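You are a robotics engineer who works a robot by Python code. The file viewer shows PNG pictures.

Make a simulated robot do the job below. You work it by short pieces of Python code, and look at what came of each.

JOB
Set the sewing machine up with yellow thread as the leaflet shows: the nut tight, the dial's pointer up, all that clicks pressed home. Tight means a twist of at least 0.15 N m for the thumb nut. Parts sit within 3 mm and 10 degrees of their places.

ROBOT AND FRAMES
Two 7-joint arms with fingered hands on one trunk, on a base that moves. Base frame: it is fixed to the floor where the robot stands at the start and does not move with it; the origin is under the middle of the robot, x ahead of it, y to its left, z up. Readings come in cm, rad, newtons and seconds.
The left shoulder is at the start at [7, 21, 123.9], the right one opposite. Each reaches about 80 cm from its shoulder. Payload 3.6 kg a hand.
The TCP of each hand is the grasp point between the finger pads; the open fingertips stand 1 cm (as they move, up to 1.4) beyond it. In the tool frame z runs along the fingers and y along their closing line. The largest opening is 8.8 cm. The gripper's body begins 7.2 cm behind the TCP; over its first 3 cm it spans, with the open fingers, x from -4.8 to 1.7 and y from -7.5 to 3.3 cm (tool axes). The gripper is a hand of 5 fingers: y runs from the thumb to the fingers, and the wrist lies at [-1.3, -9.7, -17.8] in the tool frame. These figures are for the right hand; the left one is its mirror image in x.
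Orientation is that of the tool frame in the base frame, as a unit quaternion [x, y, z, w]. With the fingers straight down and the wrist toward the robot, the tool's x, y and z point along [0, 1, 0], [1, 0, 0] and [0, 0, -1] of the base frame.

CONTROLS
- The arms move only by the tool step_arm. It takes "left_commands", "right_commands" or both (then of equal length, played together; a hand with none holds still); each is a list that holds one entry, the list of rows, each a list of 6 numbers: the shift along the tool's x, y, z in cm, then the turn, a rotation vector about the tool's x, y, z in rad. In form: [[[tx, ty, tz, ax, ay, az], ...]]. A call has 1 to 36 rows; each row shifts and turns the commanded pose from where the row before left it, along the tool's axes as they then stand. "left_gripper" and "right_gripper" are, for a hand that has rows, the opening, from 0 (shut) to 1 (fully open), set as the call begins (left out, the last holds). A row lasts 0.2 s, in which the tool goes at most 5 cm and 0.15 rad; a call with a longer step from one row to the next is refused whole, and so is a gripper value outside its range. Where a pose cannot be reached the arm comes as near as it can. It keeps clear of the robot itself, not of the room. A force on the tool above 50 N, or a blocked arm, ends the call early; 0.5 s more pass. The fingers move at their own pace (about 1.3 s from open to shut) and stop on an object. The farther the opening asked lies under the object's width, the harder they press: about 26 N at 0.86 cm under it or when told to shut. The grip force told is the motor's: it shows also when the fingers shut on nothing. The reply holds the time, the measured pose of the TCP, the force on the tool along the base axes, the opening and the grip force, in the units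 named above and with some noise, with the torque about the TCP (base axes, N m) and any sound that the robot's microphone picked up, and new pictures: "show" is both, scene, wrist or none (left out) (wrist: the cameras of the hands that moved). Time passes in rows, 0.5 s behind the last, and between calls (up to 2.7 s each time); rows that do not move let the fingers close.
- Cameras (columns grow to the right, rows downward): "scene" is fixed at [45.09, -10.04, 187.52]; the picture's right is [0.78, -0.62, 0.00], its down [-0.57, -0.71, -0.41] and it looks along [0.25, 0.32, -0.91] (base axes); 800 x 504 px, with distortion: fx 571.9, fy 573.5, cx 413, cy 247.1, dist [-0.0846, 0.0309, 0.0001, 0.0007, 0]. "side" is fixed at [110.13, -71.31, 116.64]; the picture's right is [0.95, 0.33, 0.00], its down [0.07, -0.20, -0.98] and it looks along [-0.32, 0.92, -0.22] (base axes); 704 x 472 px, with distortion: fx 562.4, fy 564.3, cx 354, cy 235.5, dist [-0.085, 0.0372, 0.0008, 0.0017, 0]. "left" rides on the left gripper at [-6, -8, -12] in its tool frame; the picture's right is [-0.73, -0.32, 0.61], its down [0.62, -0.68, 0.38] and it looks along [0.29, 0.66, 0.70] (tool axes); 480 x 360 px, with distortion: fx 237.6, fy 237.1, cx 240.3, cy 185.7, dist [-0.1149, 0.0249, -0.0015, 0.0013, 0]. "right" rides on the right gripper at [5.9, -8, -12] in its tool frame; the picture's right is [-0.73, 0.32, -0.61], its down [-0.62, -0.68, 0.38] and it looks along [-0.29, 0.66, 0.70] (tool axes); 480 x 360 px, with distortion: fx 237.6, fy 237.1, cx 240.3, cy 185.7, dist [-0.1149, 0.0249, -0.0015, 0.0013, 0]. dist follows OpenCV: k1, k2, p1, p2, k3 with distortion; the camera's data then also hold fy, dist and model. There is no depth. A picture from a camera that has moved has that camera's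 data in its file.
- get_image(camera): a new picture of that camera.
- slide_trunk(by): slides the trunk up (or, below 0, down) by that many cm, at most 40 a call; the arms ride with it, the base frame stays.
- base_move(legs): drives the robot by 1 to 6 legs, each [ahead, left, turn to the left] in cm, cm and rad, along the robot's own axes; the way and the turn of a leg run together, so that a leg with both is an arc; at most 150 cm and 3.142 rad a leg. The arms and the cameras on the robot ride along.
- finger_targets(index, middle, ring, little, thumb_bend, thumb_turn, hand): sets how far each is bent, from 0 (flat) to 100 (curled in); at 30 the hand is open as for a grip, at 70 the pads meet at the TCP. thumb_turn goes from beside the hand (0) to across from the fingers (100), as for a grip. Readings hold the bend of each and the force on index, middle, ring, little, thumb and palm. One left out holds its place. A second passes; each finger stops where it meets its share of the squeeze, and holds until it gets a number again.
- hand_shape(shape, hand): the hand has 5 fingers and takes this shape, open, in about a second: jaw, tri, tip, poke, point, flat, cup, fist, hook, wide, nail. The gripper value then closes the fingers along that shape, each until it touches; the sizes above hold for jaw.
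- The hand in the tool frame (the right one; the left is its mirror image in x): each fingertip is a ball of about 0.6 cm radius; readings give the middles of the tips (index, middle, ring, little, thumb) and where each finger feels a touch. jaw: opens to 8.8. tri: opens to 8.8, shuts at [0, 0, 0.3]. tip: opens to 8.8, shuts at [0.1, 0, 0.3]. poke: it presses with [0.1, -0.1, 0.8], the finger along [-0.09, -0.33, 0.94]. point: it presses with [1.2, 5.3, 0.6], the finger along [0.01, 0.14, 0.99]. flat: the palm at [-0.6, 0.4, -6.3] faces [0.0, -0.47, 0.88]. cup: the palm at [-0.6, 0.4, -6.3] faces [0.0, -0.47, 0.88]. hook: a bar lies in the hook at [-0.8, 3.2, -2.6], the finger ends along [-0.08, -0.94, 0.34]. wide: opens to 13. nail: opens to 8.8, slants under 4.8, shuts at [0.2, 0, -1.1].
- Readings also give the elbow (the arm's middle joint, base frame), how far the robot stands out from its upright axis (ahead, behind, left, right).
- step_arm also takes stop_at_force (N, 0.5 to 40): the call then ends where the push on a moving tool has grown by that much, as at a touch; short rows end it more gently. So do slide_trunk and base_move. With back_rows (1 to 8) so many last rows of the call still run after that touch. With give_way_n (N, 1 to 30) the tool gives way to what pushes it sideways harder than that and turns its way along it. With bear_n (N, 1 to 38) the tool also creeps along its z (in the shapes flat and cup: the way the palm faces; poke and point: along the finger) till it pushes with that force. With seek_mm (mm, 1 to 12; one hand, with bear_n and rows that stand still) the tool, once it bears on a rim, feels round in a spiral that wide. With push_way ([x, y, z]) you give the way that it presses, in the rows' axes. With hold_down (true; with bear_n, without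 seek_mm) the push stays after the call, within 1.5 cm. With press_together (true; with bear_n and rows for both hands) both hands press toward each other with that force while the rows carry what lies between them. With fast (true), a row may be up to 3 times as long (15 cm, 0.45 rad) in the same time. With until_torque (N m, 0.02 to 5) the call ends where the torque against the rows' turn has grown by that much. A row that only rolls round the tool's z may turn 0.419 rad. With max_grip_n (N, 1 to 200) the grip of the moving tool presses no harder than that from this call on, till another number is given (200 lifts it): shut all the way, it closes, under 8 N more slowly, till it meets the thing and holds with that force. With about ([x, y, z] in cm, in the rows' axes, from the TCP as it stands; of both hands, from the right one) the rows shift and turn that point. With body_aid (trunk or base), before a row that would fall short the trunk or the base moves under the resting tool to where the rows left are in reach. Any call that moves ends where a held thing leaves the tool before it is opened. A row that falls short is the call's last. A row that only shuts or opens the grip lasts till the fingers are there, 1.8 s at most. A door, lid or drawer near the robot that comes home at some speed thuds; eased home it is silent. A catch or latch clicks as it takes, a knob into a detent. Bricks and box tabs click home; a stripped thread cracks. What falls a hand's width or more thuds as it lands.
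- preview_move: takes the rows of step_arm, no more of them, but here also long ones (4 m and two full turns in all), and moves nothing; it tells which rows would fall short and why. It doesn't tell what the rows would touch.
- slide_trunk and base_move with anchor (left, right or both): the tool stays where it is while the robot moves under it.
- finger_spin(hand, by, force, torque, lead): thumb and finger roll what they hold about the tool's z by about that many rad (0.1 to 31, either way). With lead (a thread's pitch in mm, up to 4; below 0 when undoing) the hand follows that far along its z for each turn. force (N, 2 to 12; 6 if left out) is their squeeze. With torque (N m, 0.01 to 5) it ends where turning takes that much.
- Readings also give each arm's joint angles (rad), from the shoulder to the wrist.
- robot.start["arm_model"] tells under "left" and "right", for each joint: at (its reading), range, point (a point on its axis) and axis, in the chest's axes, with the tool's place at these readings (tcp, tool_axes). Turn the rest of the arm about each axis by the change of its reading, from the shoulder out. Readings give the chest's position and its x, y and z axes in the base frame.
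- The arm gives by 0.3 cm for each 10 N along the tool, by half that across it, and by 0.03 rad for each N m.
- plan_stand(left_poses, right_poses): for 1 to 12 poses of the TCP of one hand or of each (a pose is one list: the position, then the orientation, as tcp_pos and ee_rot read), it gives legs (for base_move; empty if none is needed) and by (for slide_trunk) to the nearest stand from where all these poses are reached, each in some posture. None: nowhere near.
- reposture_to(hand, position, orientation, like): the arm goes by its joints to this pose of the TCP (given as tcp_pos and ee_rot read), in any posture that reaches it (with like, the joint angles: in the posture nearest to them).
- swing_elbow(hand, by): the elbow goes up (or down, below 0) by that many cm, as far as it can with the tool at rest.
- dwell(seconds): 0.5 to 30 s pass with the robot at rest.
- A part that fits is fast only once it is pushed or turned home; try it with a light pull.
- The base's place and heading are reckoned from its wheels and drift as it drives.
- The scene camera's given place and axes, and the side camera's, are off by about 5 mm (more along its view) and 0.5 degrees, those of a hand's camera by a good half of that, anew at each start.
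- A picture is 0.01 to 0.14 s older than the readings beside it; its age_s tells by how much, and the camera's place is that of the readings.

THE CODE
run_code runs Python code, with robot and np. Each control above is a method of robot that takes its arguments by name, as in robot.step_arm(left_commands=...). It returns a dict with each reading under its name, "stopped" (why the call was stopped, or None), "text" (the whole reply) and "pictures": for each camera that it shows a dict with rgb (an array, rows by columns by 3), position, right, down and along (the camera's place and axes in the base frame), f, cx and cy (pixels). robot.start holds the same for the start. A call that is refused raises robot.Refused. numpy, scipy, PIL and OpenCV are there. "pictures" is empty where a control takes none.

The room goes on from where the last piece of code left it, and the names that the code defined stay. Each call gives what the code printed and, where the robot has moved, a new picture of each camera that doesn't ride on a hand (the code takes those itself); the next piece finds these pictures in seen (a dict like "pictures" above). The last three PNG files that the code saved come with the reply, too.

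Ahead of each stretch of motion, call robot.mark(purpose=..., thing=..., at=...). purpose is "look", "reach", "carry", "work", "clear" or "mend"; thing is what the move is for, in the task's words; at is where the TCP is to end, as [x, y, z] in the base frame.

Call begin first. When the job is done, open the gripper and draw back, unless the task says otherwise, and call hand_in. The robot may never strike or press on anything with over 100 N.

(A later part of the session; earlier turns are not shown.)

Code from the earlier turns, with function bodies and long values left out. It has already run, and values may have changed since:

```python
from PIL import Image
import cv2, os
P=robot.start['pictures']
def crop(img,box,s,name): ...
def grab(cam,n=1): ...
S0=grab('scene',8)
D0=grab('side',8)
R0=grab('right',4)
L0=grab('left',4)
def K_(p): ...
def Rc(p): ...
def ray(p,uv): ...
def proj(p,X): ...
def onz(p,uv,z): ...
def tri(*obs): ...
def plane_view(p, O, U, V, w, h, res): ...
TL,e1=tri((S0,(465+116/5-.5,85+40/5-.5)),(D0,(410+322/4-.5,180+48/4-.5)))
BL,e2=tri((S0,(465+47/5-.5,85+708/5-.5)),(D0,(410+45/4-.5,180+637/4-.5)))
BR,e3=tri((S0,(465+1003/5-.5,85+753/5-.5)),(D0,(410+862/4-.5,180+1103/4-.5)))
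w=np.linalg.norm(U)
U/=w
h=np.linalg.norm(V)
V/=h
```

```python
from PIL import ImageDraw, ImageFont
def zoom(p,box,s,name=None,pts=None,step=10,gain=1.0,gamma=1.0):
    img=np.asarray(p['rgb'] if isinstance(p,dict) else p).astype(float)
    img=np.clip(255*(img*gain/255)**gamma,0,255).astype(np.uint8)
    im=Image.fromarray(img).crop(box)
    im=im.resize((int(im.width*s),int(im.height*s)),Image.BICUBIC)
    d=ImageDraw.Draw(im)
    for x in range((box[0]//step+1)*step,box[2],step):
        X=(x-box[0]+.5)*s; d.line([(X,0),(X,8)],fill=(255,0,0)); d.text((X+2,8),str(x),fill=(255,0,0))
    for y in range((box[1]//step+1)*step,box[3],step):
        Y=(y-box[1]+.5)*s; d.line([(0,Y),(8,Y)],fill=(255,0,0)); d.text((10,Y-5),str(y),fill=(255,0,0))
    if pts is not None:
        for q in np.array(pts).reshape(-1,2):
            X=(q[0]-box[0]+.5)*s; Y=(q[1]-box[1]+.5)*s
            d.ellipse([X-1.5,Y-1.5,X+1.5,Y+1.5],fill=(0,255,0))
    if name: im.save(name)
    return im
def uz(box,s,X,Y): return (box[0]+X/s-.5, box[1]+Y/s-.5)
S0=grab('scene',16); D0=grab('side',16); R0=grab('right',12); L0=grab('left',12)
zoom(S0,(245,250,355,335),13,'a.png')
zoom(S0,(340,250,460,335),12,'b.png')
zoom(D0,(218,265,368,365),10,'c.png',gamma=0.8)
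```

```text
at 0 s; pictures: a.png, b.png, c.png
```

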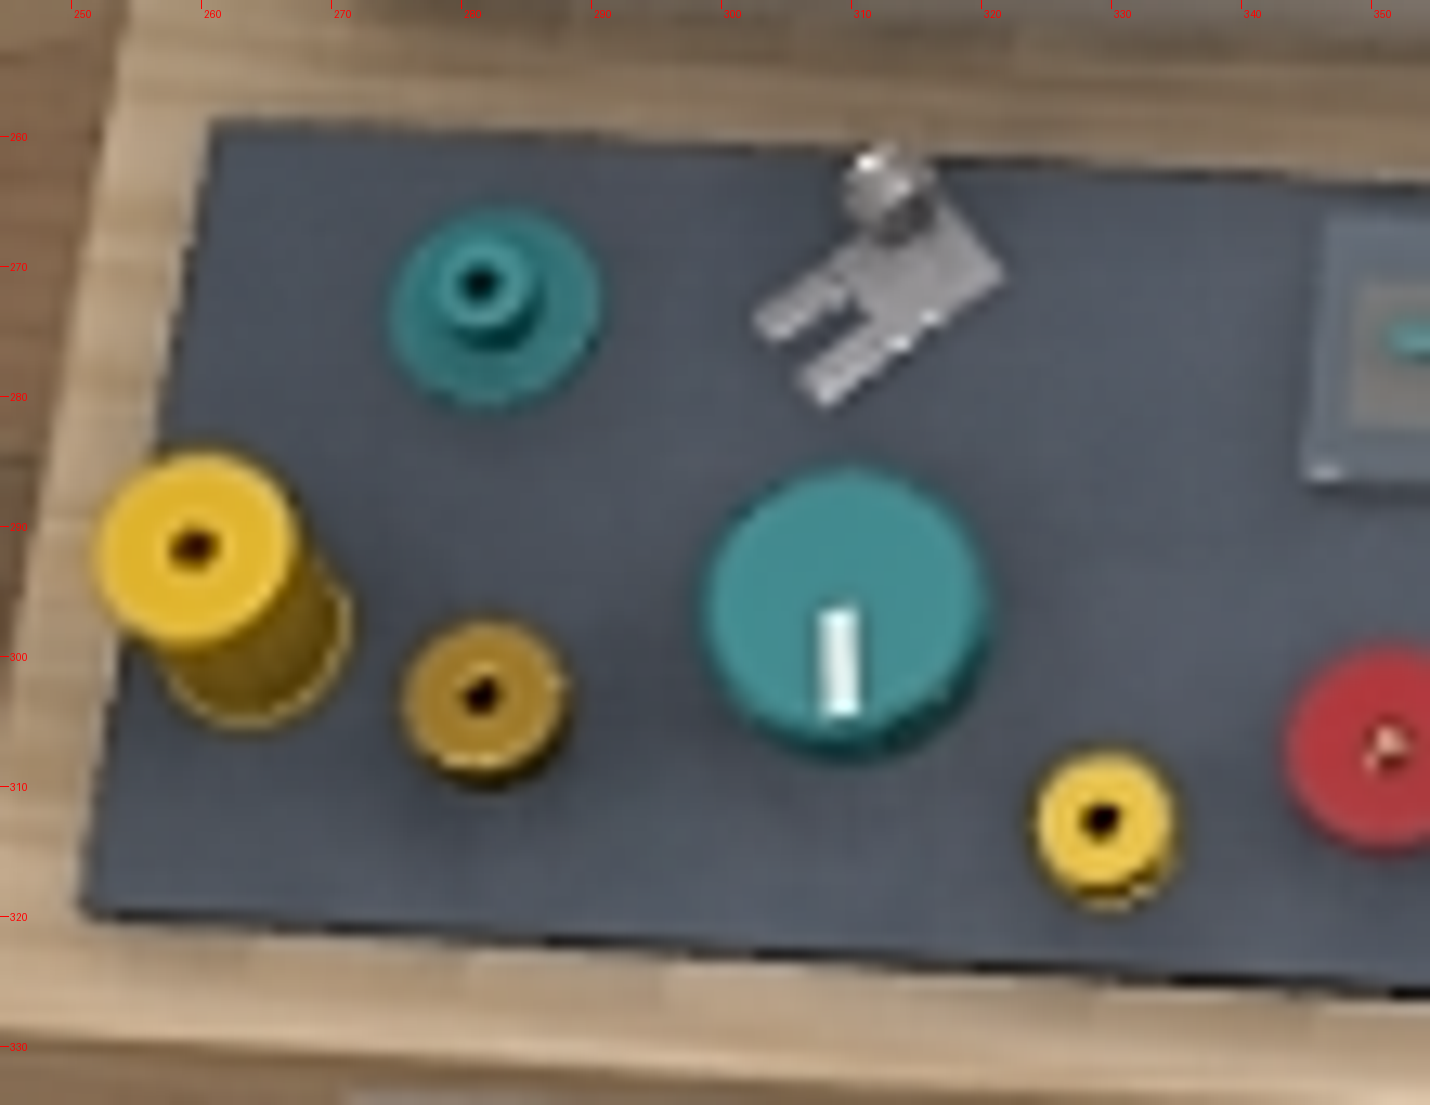

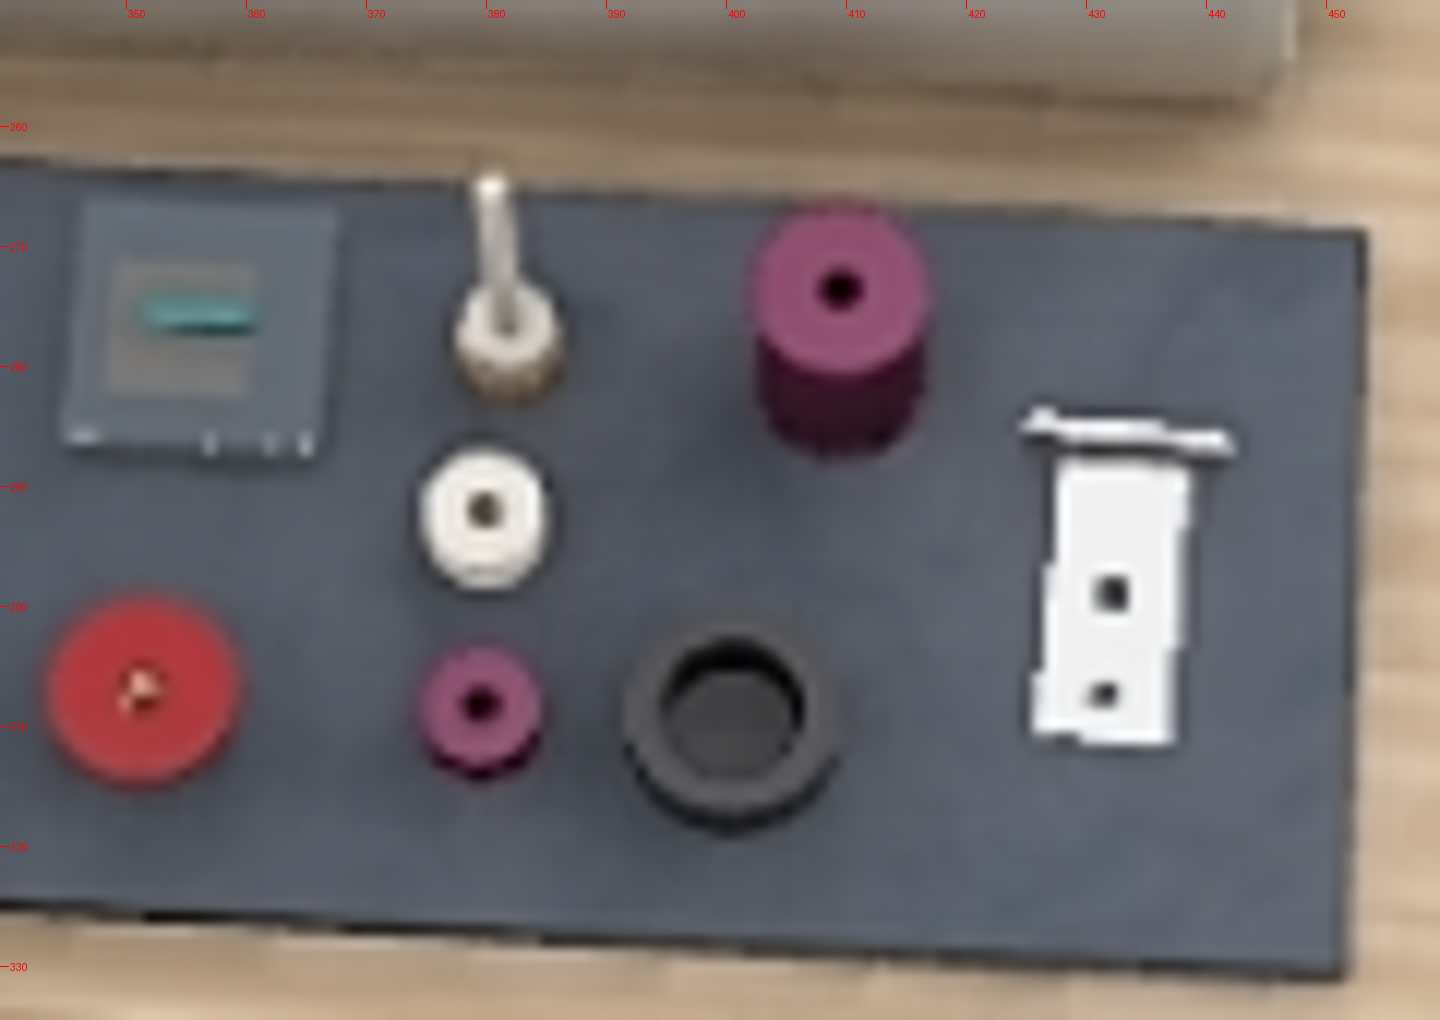

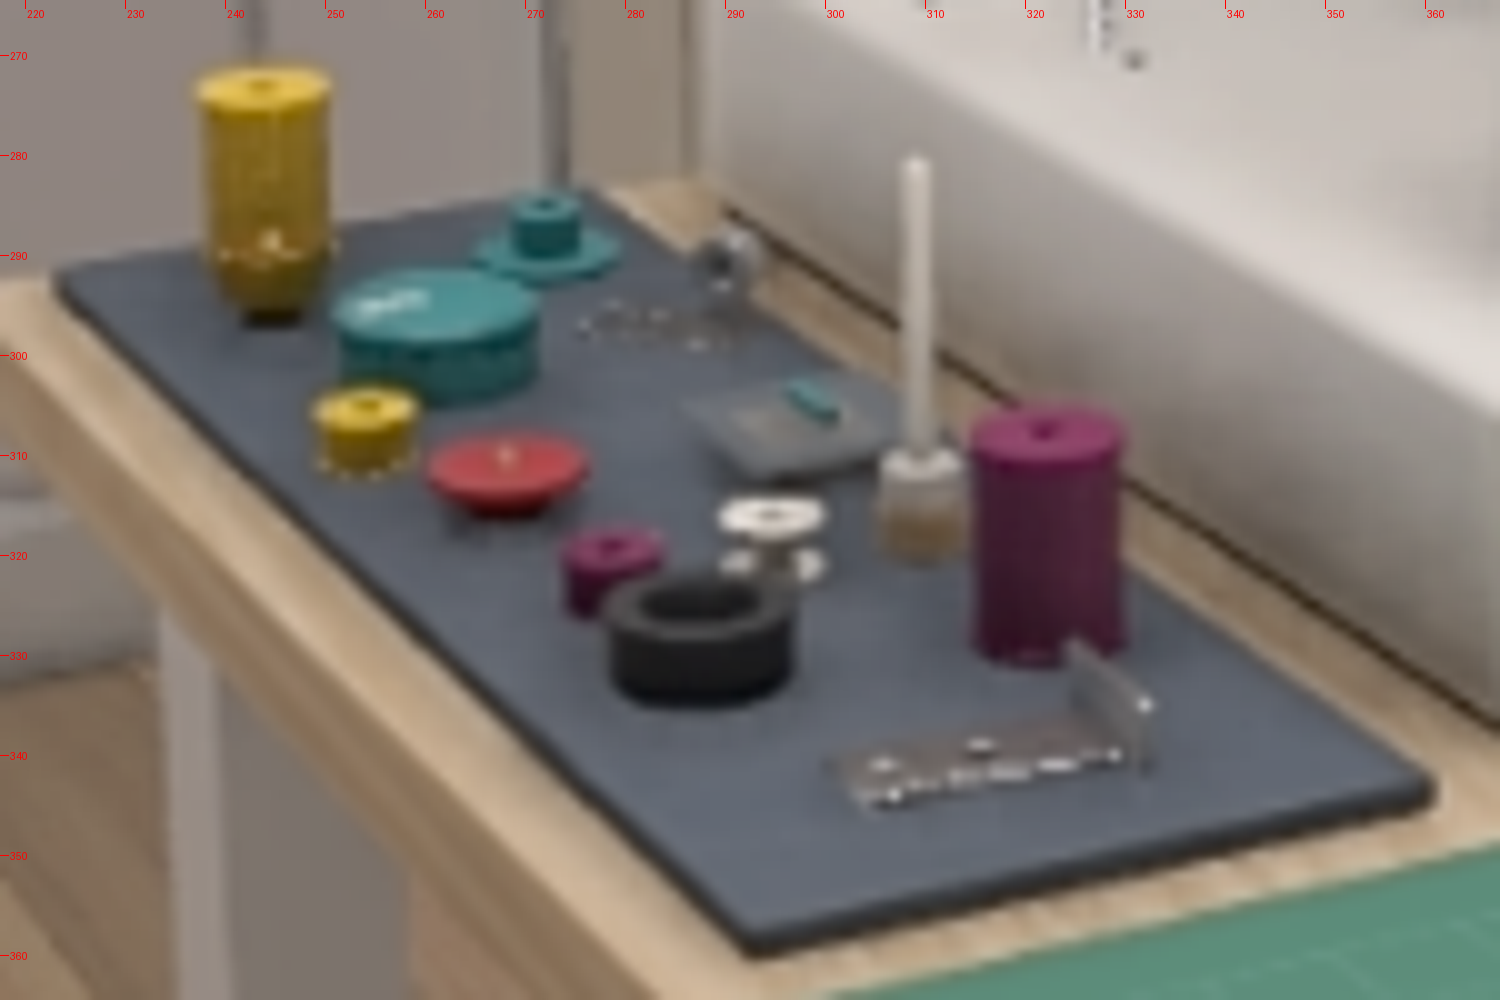

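```python
zoom(S0,(255,165,355,255),14,'a.png')
zoom(S0,(360,100,475,260),8,'b.png')
zoom(D0,(280,165,450,300),9,'c.png',gamma=0.9)
```

```text
at 0 s; pictures: a.png, b.png, c.png
```

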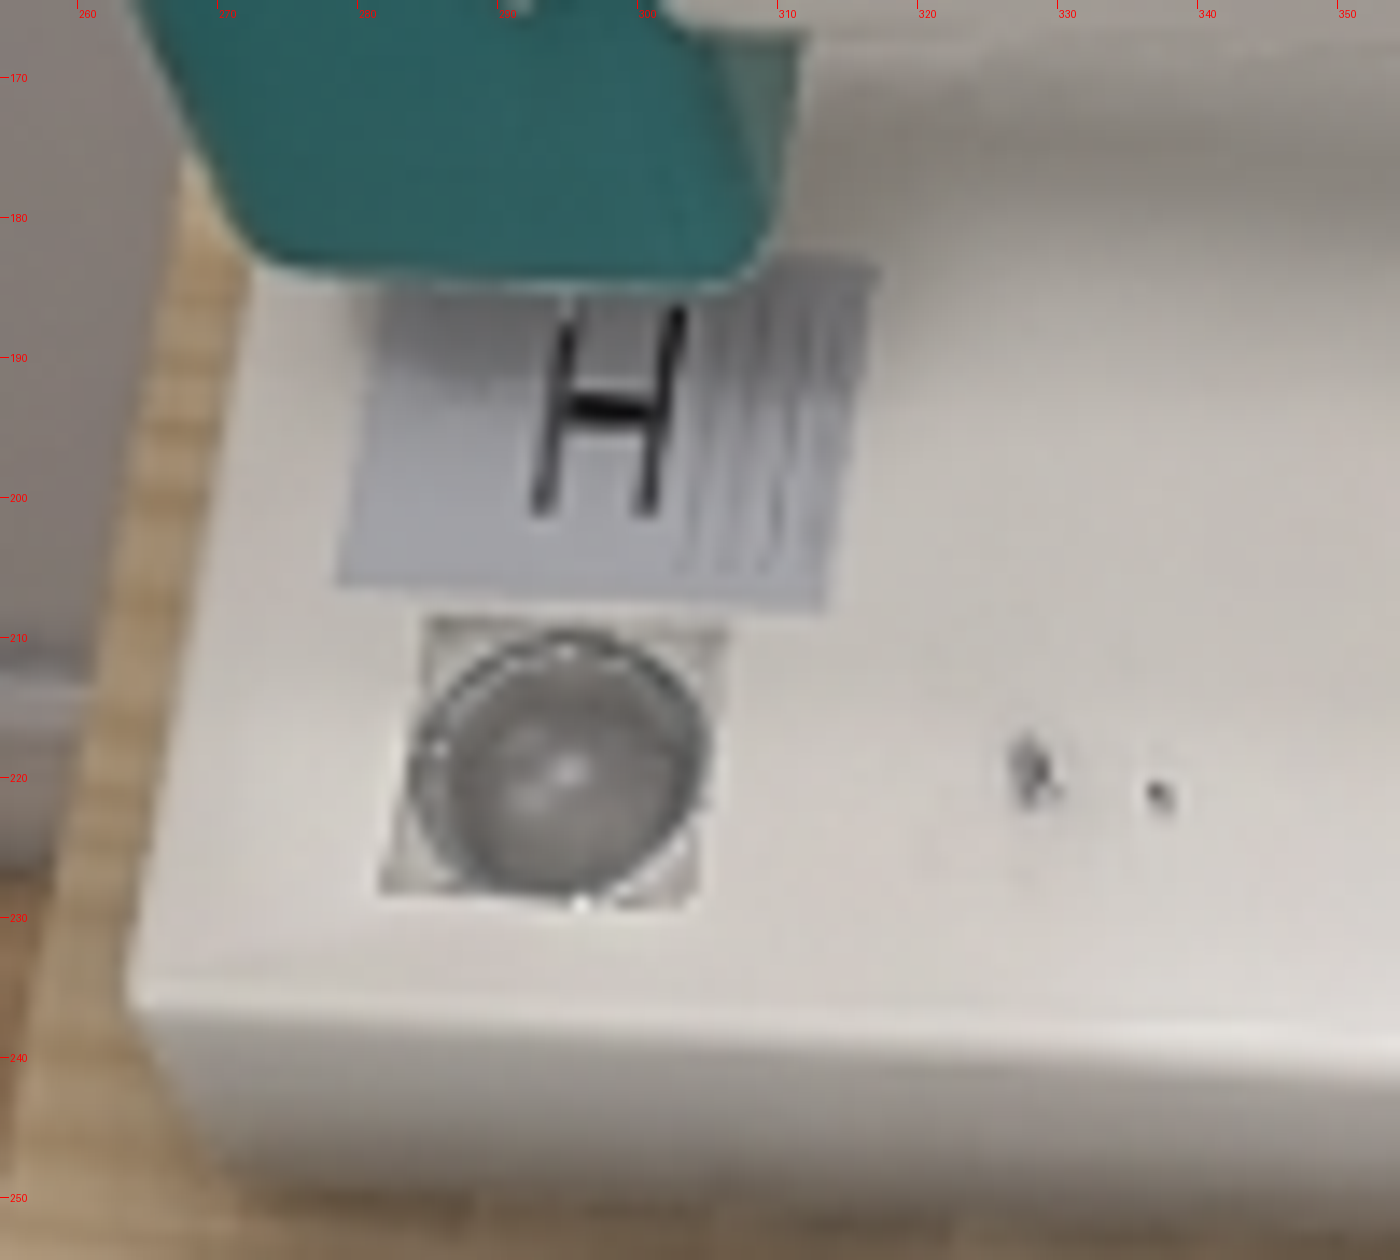

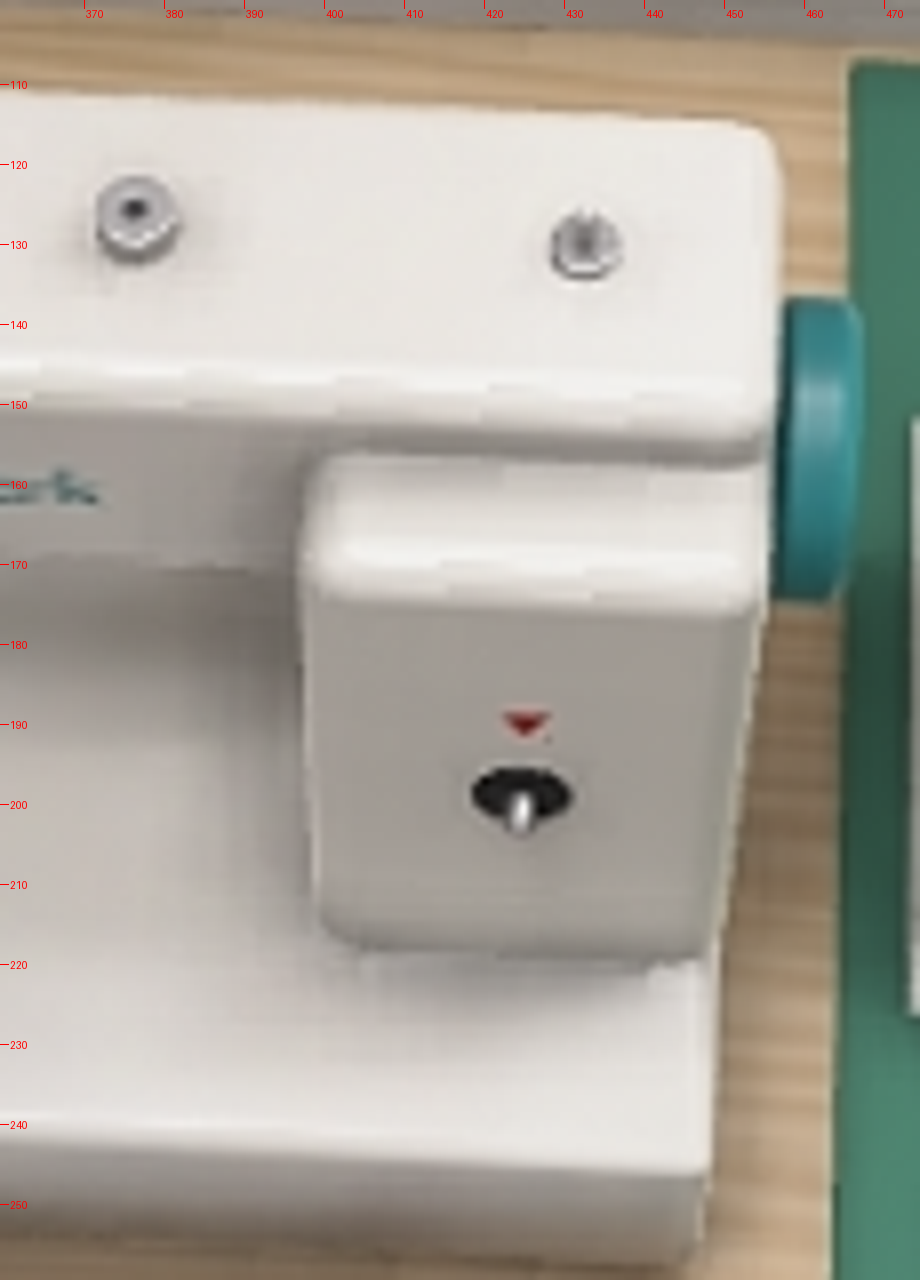

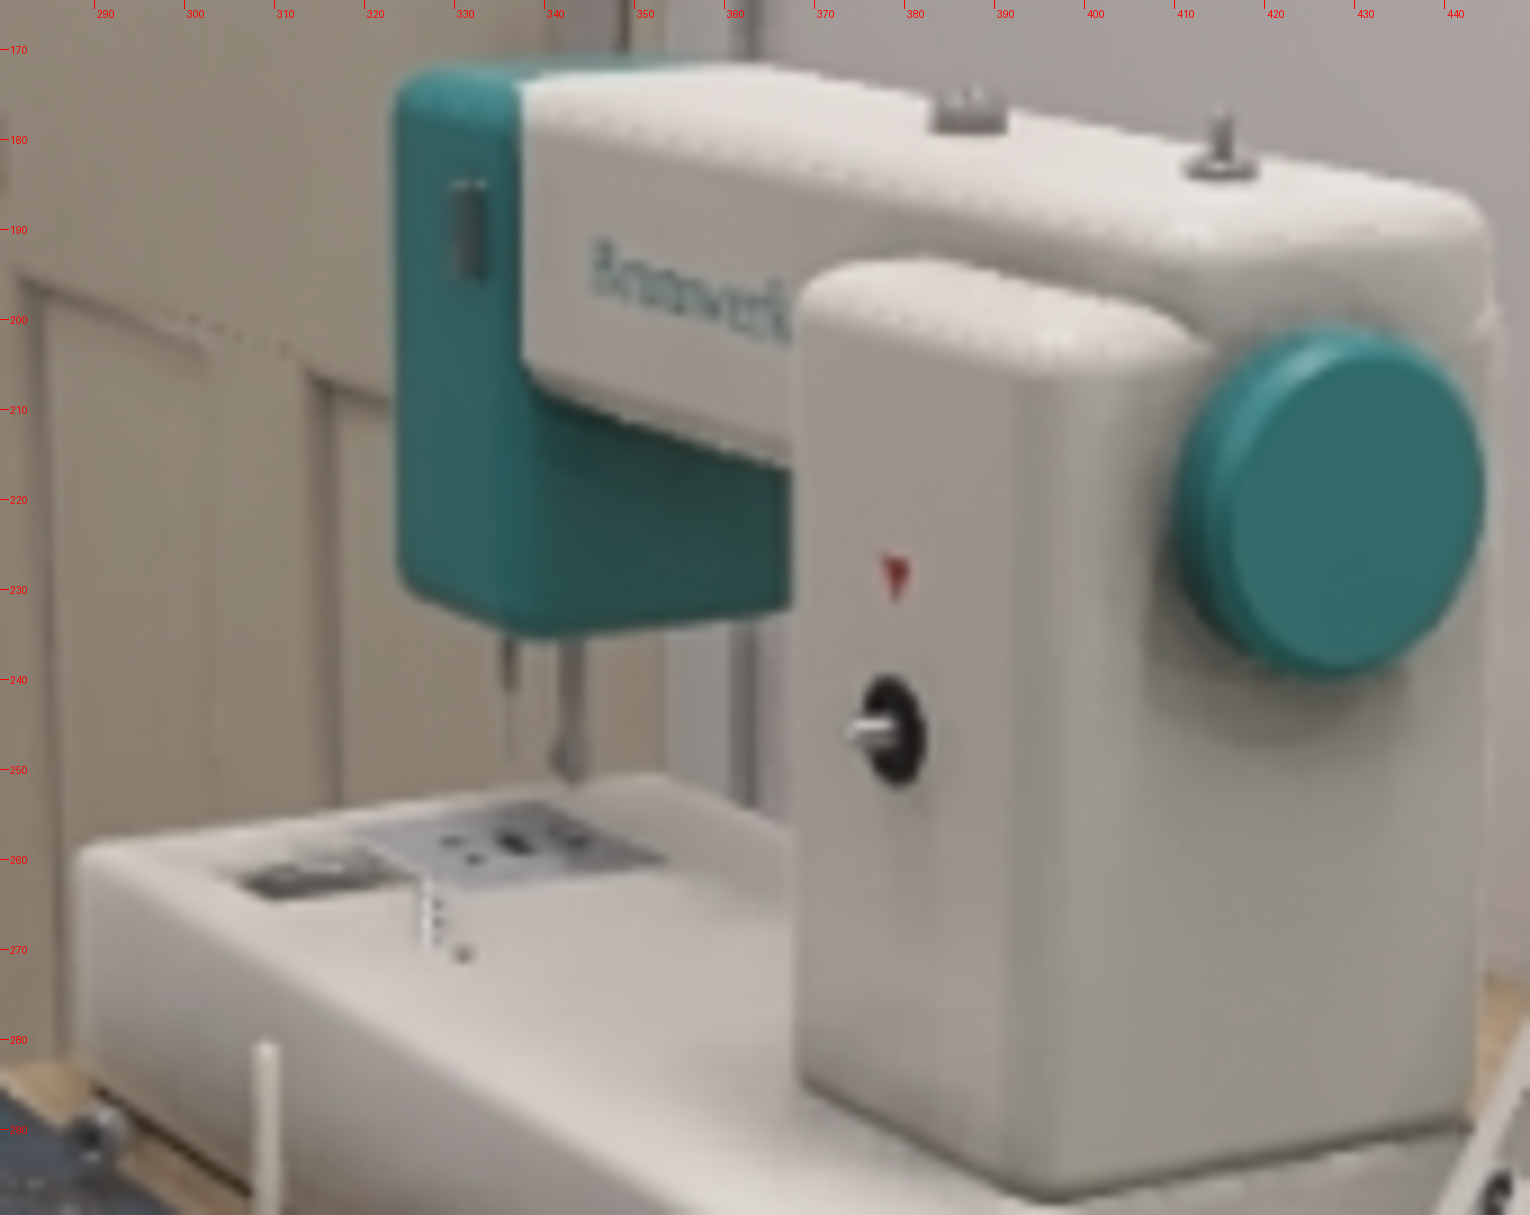

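```python
zoom(L0,(315,105,405,285),8,'a.png')
zoom(L0,(215,70,330,260),7,'b.png')
zoom(R0,(0,30,150,200),8,'c.png')
```

```text
at 0 s; pictures: a.png, b.png, c.png
```

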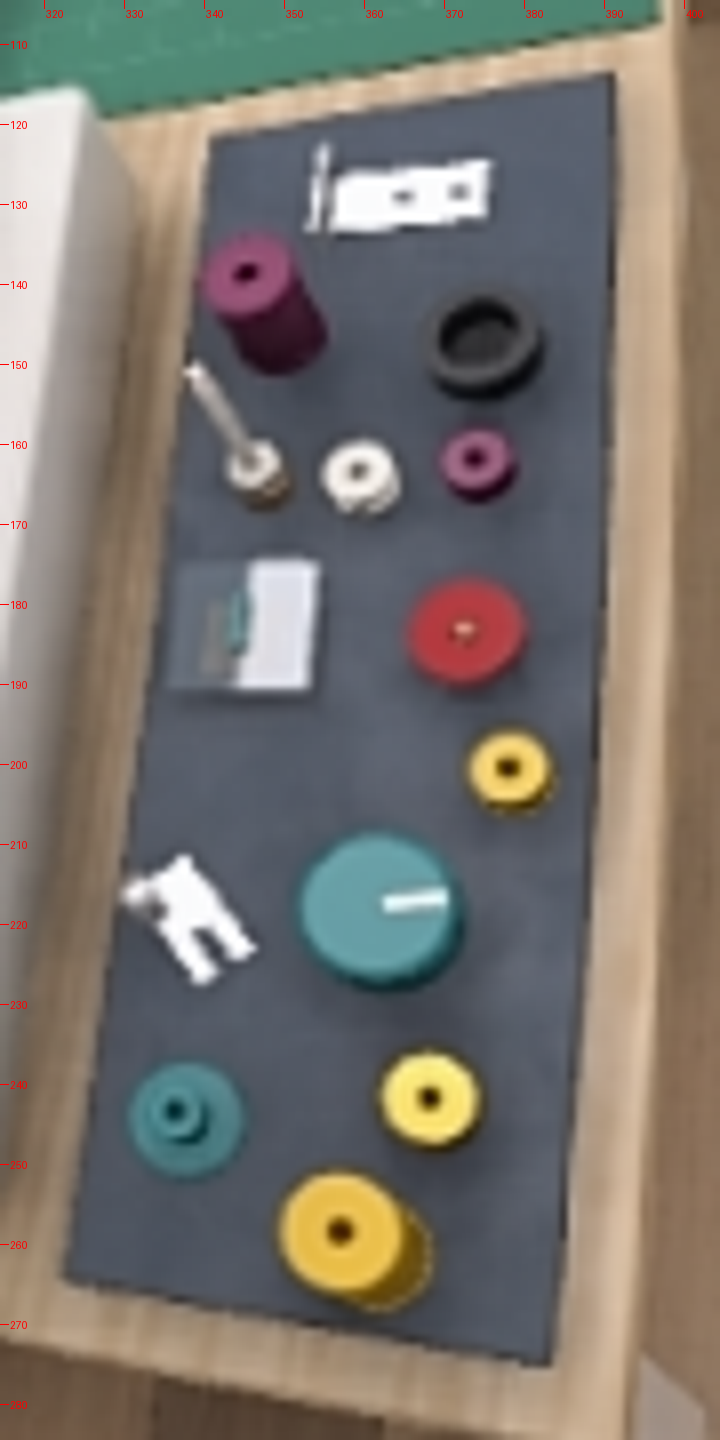

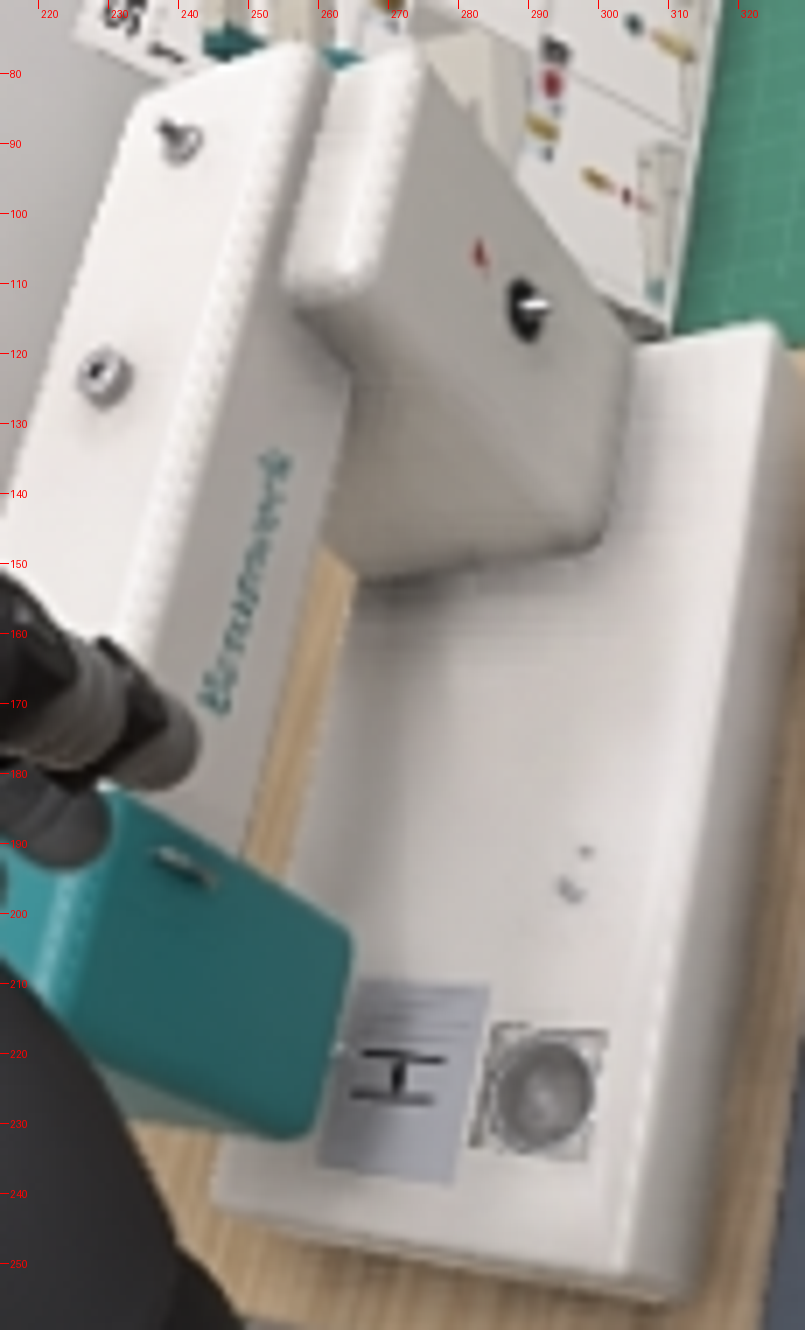

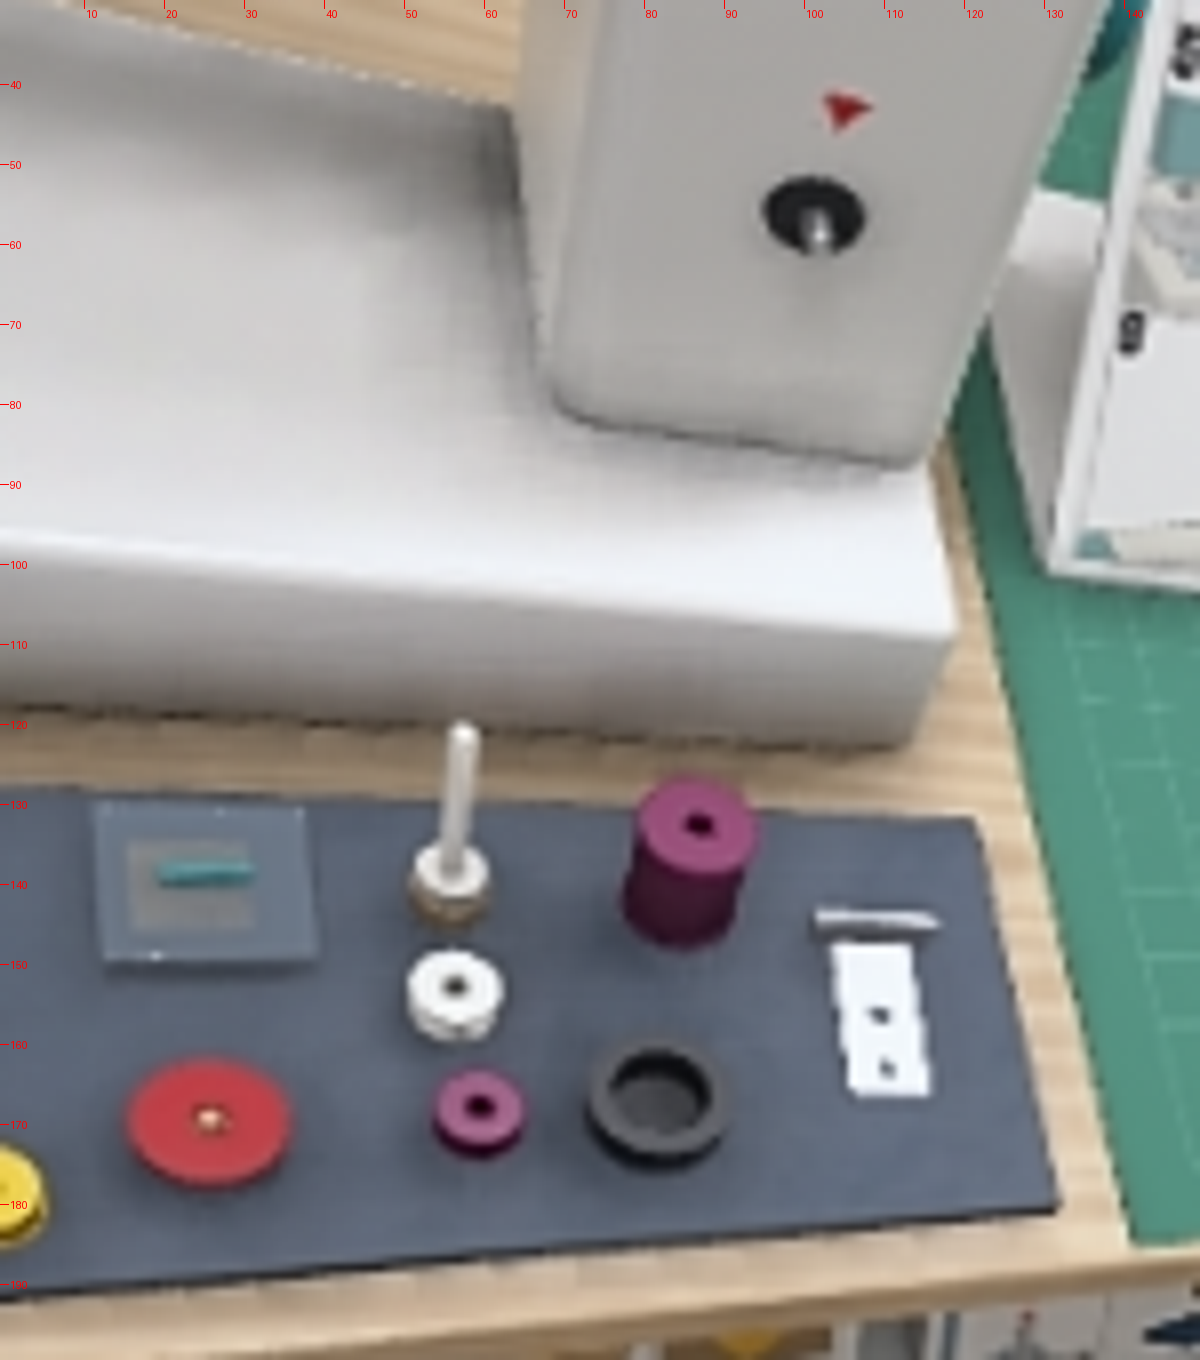

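```python
from scipy.spatial.transform import Rotation as Rot
from scipy.optimize import least_squares
OB={}
def add(cam,box,s,**k):
    for n,(X,Y) in k.items(): OB.setdefault(n,{})[cam]=uz(box,s,X,Y)
add('S',(245,250),13,matBL=(210,118),matFL=(78,912),cap=(480,283),yspool=(194,547),nut=(481,695),ybob=(1101,820),dial=(845,603),ptr_in=(839,607),ptr_out=(841,717))
add('S',(340,250),12,matBR=(1368,231),matFR=(1349,973),felt=(141,686),pintop=(490,184),wbob=(484,510),pspool=(841,288),pbob=(480,704),case=(732,714),gh1=(1112,593),gh2=(1103,694),rib=(199,312))
add('D',(218,265),10,matBL=(590,188),matFL=(52,272),matBR=(1436,780),matFR=(752,935),yspool=(264,87),cap=(546,205),ybob=(366,407),dial=(436,304),felt=(507,453),pintop=(916,160),wbob=(772,515),pspool=(1046,431),pbob=(613,547),case=(700,603),rib=(813,394))
add('L',(315,105),8,matBR=(208,137),matFR=(615,71),matBL=(63,1278),matFL=(552,1366),gh1=(403,196),gh2=(459,191),pspool=(247,272),pintop=(193,371),wbob=(358,471),pbob=(475,458),case=(483,340),felt=(464,629),ybob=(508,767),dial=(377,905),ptr_in=(384,906),ptr_out=(447,897),nut=(430,1098),cap=(175,1111),yspool=(340,1231),rib=(235,620))
add('R',(0,30),8,matBR=(975,819),matFR=(1060,1208),gh1=(880,1015),gh2=(887,1069),pspool=(699,824),pintop=(463,731),wbob=(456,986),pbob=(480,1106),case=(660,1096),felt=(209,1118),rib=(206,871),tri=(845,110),disc=(814,215))
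add('S',(255,165),14,H=(610,411),npFL=(335,586),npFR=(826,612),npBR=(880,262),wFL=(377,895),wFR=(694,910),wBL=(426,615),wBR=(731,626),lpin=(1159,796))
add('S',(360,100),8,sock=(135,209),tri=(526,722),disc=(521,795))
add('D',(280,165),9,H=(515,844),npBR=(668,859),tri=(896,574),disc=(894,731),lpin=(462,954),sock=(969,95))
add('L',(215,70),7,H=(398,1077),npFL=(455,1185),npFR=(490,986),wFL=(586,1161),wFR=(609,1031),sock=(95,370),tri=(480,253),disc=(526,310),lpin=(586,852))
for n,(a,b) in dict(lTL=((465+116/5-.5,85+40/5-.5),(410+322/4-.5,180+48/4-.5)),lBL=((465+47/5-.5,85+708/5-.5),(410+45/4-.5,180+637/4-.5)),lBR=((465+1003/5-.5,85+753/5-.5),(410+862/4-.5,180+1103/4-.5))).items(): OB[n]={'S':a,'D':b}
add('R',(0,30),8,lBL=(1047,572))
CAM0={'S':S0,'D':D0,'L':L0,'R':R0}
def adj(p,x):
    q=dict(p); R=Rc(p)@Rot.from_rotvec(x[3:6]).as_matrix().T
    q['position']=np.array(p['position'])+x[:3]; q['right'],q['down'],q['along']=R; return q
names=list(OB); X0=np.array([tri(*[(CAM0[c],uv) for c,uv in OB[n].items()])[0] for n in names])
cams=list(CAM0); sig={'S':(.4,.006),'D':(.4,.006),'L':(.2,.004),'R':(.2,.004)}
def res(x):
    C={c:adj(CAM0[c],x[6*i:6*i+6]) for i,c in enumerate(cams)}
    X=dict(zip(names,x[24:].reshape(-1,3))); r=[]
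    for i,c in enumerate(cams):
        r+=list(x[6*i:6*i+3]/sig[c][0])+list(x[6*i+3:6*i+6]/sig[c][1])
        ns=[n for n in names if c in OB[n]]
        r+=list(((proj(C[c],np.array([X[n] for n in ns]))-np.array([OB[n][c] for n in ns]))/0.3).ravel())
    for grp in (['matBL','matFL','matBR','matFR'],['H','npFL','npFR','npBR','wFL','wFR','wBL','wBR'],['lBL','lBR'],['ybob','pbob','wbob'],['yspool','pspool']):
        z=np.array([X[n][2] for n in grp]); r+=list((z-z.mean())/0.02)
    return np.array(r)
sol=least_squares(res,np.r_[np.zeros(24),X0.ravel()],loss='soft_l1')
print(sol.cost, sol.x[:24].reshape(4,6)*[1,1,1,57.3,57.3,57.3])
C0={c:adj(CAM0[c],sol.x[6*i:6*i+6]) for i,c in enumerate(cams)}
PT=dict(zip(names,sol.x[24:].reshape(-1,3)))
d=PT['matFR']-PT['matFL']+PT['matBR']-PT['matBL']; th=np.arctan2(d[1],d[0]); print('mat ang',np.degrees(th))
RM=Rot.from_euler('z',th).as_matrix()
for n in names: print(n,PT[n],PT[n]@RM,{c:np.round(proj(C0[c],PT[n])-uv,1).tolist() for c,uv in OB[n].items()})
```

```text
19.106510166570754 [[-0.01 -0.7   0.25 -0.3  -0.1  -0.02]
 [-0.37  0.14  0.1   0.09  0.    0.16]
 [ 0.11  0.34 -0.22  0.07  0.1   0.07]
 [-0.03 -0.15  0.08 -0.42 -0.05  0.06]]
mat ang -41.44833525432966
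matBL [49.27 45.77 76.28] [ 6.64 66.92 76.28] {'S': [0.1, 0.2], 'D': [0.1, 0.1], 'L': [-0.2, 0.2]}
matFL [40.39 35.7  76.27] [ 6.64 53.49 76.27] {'S': [-0.0, 0.1], 'D': [-0.2, 0.0], 'L': [-0.2, -0.1]}
cap [51.12 39.93 77.79] [11.88 63.76 77.79] {'S': [0.1, 0.0], 'D': [-0.0, -0.0], 'L': [-0.0, 0.0]}
yspool [45.1  37.71 80.66] [ 8.84 58.12 80.66] {'S': [0.0, -0.0], 'D': [-0.0, -0.1], 'L': [0.0, -0.0]}
nut [47.31 33.93 78.3 ] [13.   56.75 78.3 ] {'S': [-0.0, 0.1], 'L': [-0.1, -0.0]}
ybob [53.83 26.54 77.64] [22.78 55.52 77.64] {'S': [0.1, -0.1], 'D': [0.0, 0.0], 'L': [0.1, 0.1]}
dial [52.65 31.78 78.1 ] [18.43 58.67 78.1 ] {'S': [-0.1, -0.1], 'D': [-0.1, 0.1], 'L': [0.0, -0.1]}
ptr_in [52.5  31.7  78.16] [18.37 58.51 78.16] {'S': [-0.0, 0.2], 'L': [-0.2, -0.1]}
ptr_out [51.55 30.17 78.34] [18.67 56.74 78.34] {'S': [0.0, -0.1], 'L': [0.1, 0.0]}
matBR [79.93 18.68 76.27] [47.55 66.91 76.27] {'S': [-0.1, -0.1], 'D': [0.1, -0.0], 'L': [0.3, 0.0], 'R': [-0.0, 0.1]}
matFR [71.06  8.62 76.27] [47.55 53.5  76.27] {'S': [-0.1, 0.2], 'D': [-0.0, -0.1], 'L': [-0.1, 0.0], 'R': [0.3, -0.1]}
felt [58.02 24.79 77.74] [27.08 56.99 77.74] {'S': [-0.0, -0.1], 'D': [-0.0, 0.0], 'L': [-0.0, -0.0], 'R': [0.0, 0.1]}
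pintop [66.69 25.98 84.46] [32.79 63.62 84.46] {'S': [-0.0, 0.0], 'D': [0.1, 0.0], 'L': [0.0, -0.1], 'R': [-0.0, -0.0]}
wbob [64.46 23.71 77.64] [32.62 60.44 77.64] {'S': [0.1, -0.0], 'D': [0.1, -0.1], 'L': [0.0, -0.0], 'R': [-0.1, 0.1]}
pspool [70.97 22.18 80.66] [38.51 63.6  80.66] {'S': [0.0, 0.1], 'D': [0.1, -0.1], 'L': [-0.1, 0.2], 'R': [0.0, 0.2]}
pbob [62.32 21.01 77.64] [32.8  57.   77.64] {'S': [0.0, -0.0], 'D': [0.1, -0.0], 'L': [-0.0, 0.0], 'R': [-0.0, 0.1]}
case [65.45 18.22 77.88] [37.   56.99 77.88] {'S': [-0.2, -0.0], 'D': [-0.3, 0.3], 'L': [-0.3, -0.6], 'R': [0.0, -0.1]}
gh1 [72.09 16.14 76.81] [43.35 59.82 76.81] {'S': [0.1, 0.0], 'L': [0.2, 0.1], 'R': [-0.0, -0.2]}
gh2 [70.84 14.87 76.78] [43.26 58.04 76.78] {'S': [0.0, -0.1], 'L': [0.2, 0.1], 'R': [0.0, -0.1]}
rib [62.71 29.51 77.99] [27.47 63.62 77.99] {'S': [-0.1, -0.0], 'D': [0.1, 0.1], 'L': [0.3, -0.1], 'R': [-0.1, -0.1]}
tri [80.02 28.91 95.24] [40.84 74.64 95.24] {'R': [0.0, -0.1], 'S': [0.1, 0.2], 'D': [-0.0, -0.0], 'L': [-0.1, 0.1]}
disc [79.99 28.91 91.85] [40.82 74.61 91.85] {'R': [-0.0, 0.1], 'S': [0.1, -0.0], 'D': [-0.1, -0.0], 'L': [-0.2, 0.1]}
H [63.18 50.2  82.71] [14.13 79.45 82.71] {'S': [0.0, -0.1], 'D': [-0.2, -0.2], 'L': [-0.0, -0.1]}
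npFL [58.26 50.23 82.71] [10.42 76.21 82.71] {'S': [0.0, 0.2], 'L': [-0.3, -0.0]}
npFR [63.83 45.36 82.71] [17.82 76.25 82.71] {'S': [0.0, -0.2], 'L': [0.2, 0.1]}
npBR [67.77 49.75 82.72] [17.86 82.15 82.72] {'S': [-0.2, 0.2], 'D': [0.3, 0.2]}
wFL [56.03 45.59 82.71] [11.82 71.26 82.71] {'S': [0.1, -0.1], 'L': [0.2, 0.2]}
wFR [59.52 42.52 82.71] [16.47 71.27 82.71] {'S': [-0.1, -0.2], 'L': [0.2, -0.1]}
wBL [59.09 49.01 82.71] [11.85 75.85 82.71] {'S': [0.0, 0.0]}
wBR [62.56 46.01 82.71] [16.43 75.9  82.71] {'S': [-0.0, -0.0]}
lpin [65.89 39.73 82.74] [23.09 73.39 82.74] {'S': [-0.0, 0.1], 'D': [0.2, -0.1], 'L': [0.0, 0.0]}
sock [ 78.13  40.72 104.01] [ 31.6   82.24 104.01] {'S': [0.1, -0.0], 'D': [-0.1, -0.0], 'L': [0.0, 0.1]}
lTL [ 99.68  34.89 102.38] [ 51.62  92.13 102.38] {'S': [0.0, -0.1], 'D': [-0.1, 0.0]}
lBL [89.78 23.49 76.42] [51.74 77.03 76.42] {'S': [-0.0, -0.1], 'D': [-0.1, 0.1], 'R': [0.0, 0.0]}
lBR [121.39  -4.21  76.42] [93.77 77.2  76.42] {'S': [0.0, -0.0], 'D': [-0.0, 0.0]}
at 0 s; pictures: none, as the robot has not moved
```

```python
def toM(p,RM_=None,t=None):
    q=dict(p); 
    for k in ('position','right','down','along'): q[k]=np.array(p[k])@RM
    return q
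CM={c:toM(C0[c]) for c in C0}
PM={n:PT[n]@RM for n in PT}
def ortho(p,ax,c,a0,a1,b0,b1,res,name=None,gamma=1.0,grid=1):
    # ax='z': plane z=c, a=u,b=v ; 'v': plane v=c, a=u,b=z ; 'u': plane u=c, a=v,b=z
    if ax=='z': O=(a0,b1,c);U=(1,0,0);V=(0,-1,0)
    if ax=='v': O=(a0,c,b1);U=(1,0,0);V=(0,0,-1)
    if ax=='u': O=(c,a0,b1);U=(0,1,0);V=(0,0,-1)
    a=plane_view(p,O,U,V,a1-a0,b1-b0,res)
    im=Image.fromarray((255*(a/255.)**gamma).astype(np.uint8)); d=ImageDraw.Draw(im)
    for x in np.arange(np.ceil(a0),a1,grid):
        X=(x-a0)*res; d.line([(X,0),(X,6)],fill=(255,0,0)); d.text((X+2,6),'%g'%x,fill=(255,0,0))
        for y in np.arange(np.ceil(b0),b1,grid):
            Y=(b1-y)*res; d.ellipse([X-1,Y-1,X+1,Y+1],fill=(255,0,0))
    for y in np.arange(np.ceil(b0),b1,grid):
        Y=(b1-y)*res; d.line([(0,Y),(6,Y)],fill=(255,0,0)); d.text((8,Y-5),'%g'%y,fill=(255,0,0))
    if name: im.save(name)
    return im
def stack(ims,name,horiz=False):
    if horiz:
        o=Image.new('RGB',(sum(i.width for i in ims),max(i.height for i in ims))); x=0
        for i in ims: o.paste(i,(x,0)); x+=i.width
    else:
        o=Image.new('RGB',(max(i.width for i in ims),sum(i.height for i in ims))); y=0
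        for i in ims: o.paste(i,(0,y)); y+=i.height
    if name: o.save(name)
    return o
stack([ortho(CM[c],'z',82.71,7,27,68,83,45) for c in 'SL'],'a.png')
stack([ortho(CM['D'],'u',14.13,70,92,81,105,35),ortho(CM['D'],'v',73.5,17,27,81,87,70)],'b.png',True)
for n,a,b in [('headTL',(S0,(256.5,143)),(D0,(323.5,176))),]:
    print(n,tri((CM['S'],a[1]),(CM['D'],b[1])))
stack([ortho(CM[c],'v',78,7,48,86,106,30) for c in 'SD'],'c.png')
```

```text
headTL (array([ 10.02,  78.53, 102.03]), [array([-0.6,  1.4]), array([ 1. , -0.5])])
at 0 s; pictures: a.png, b.png, c.png
```

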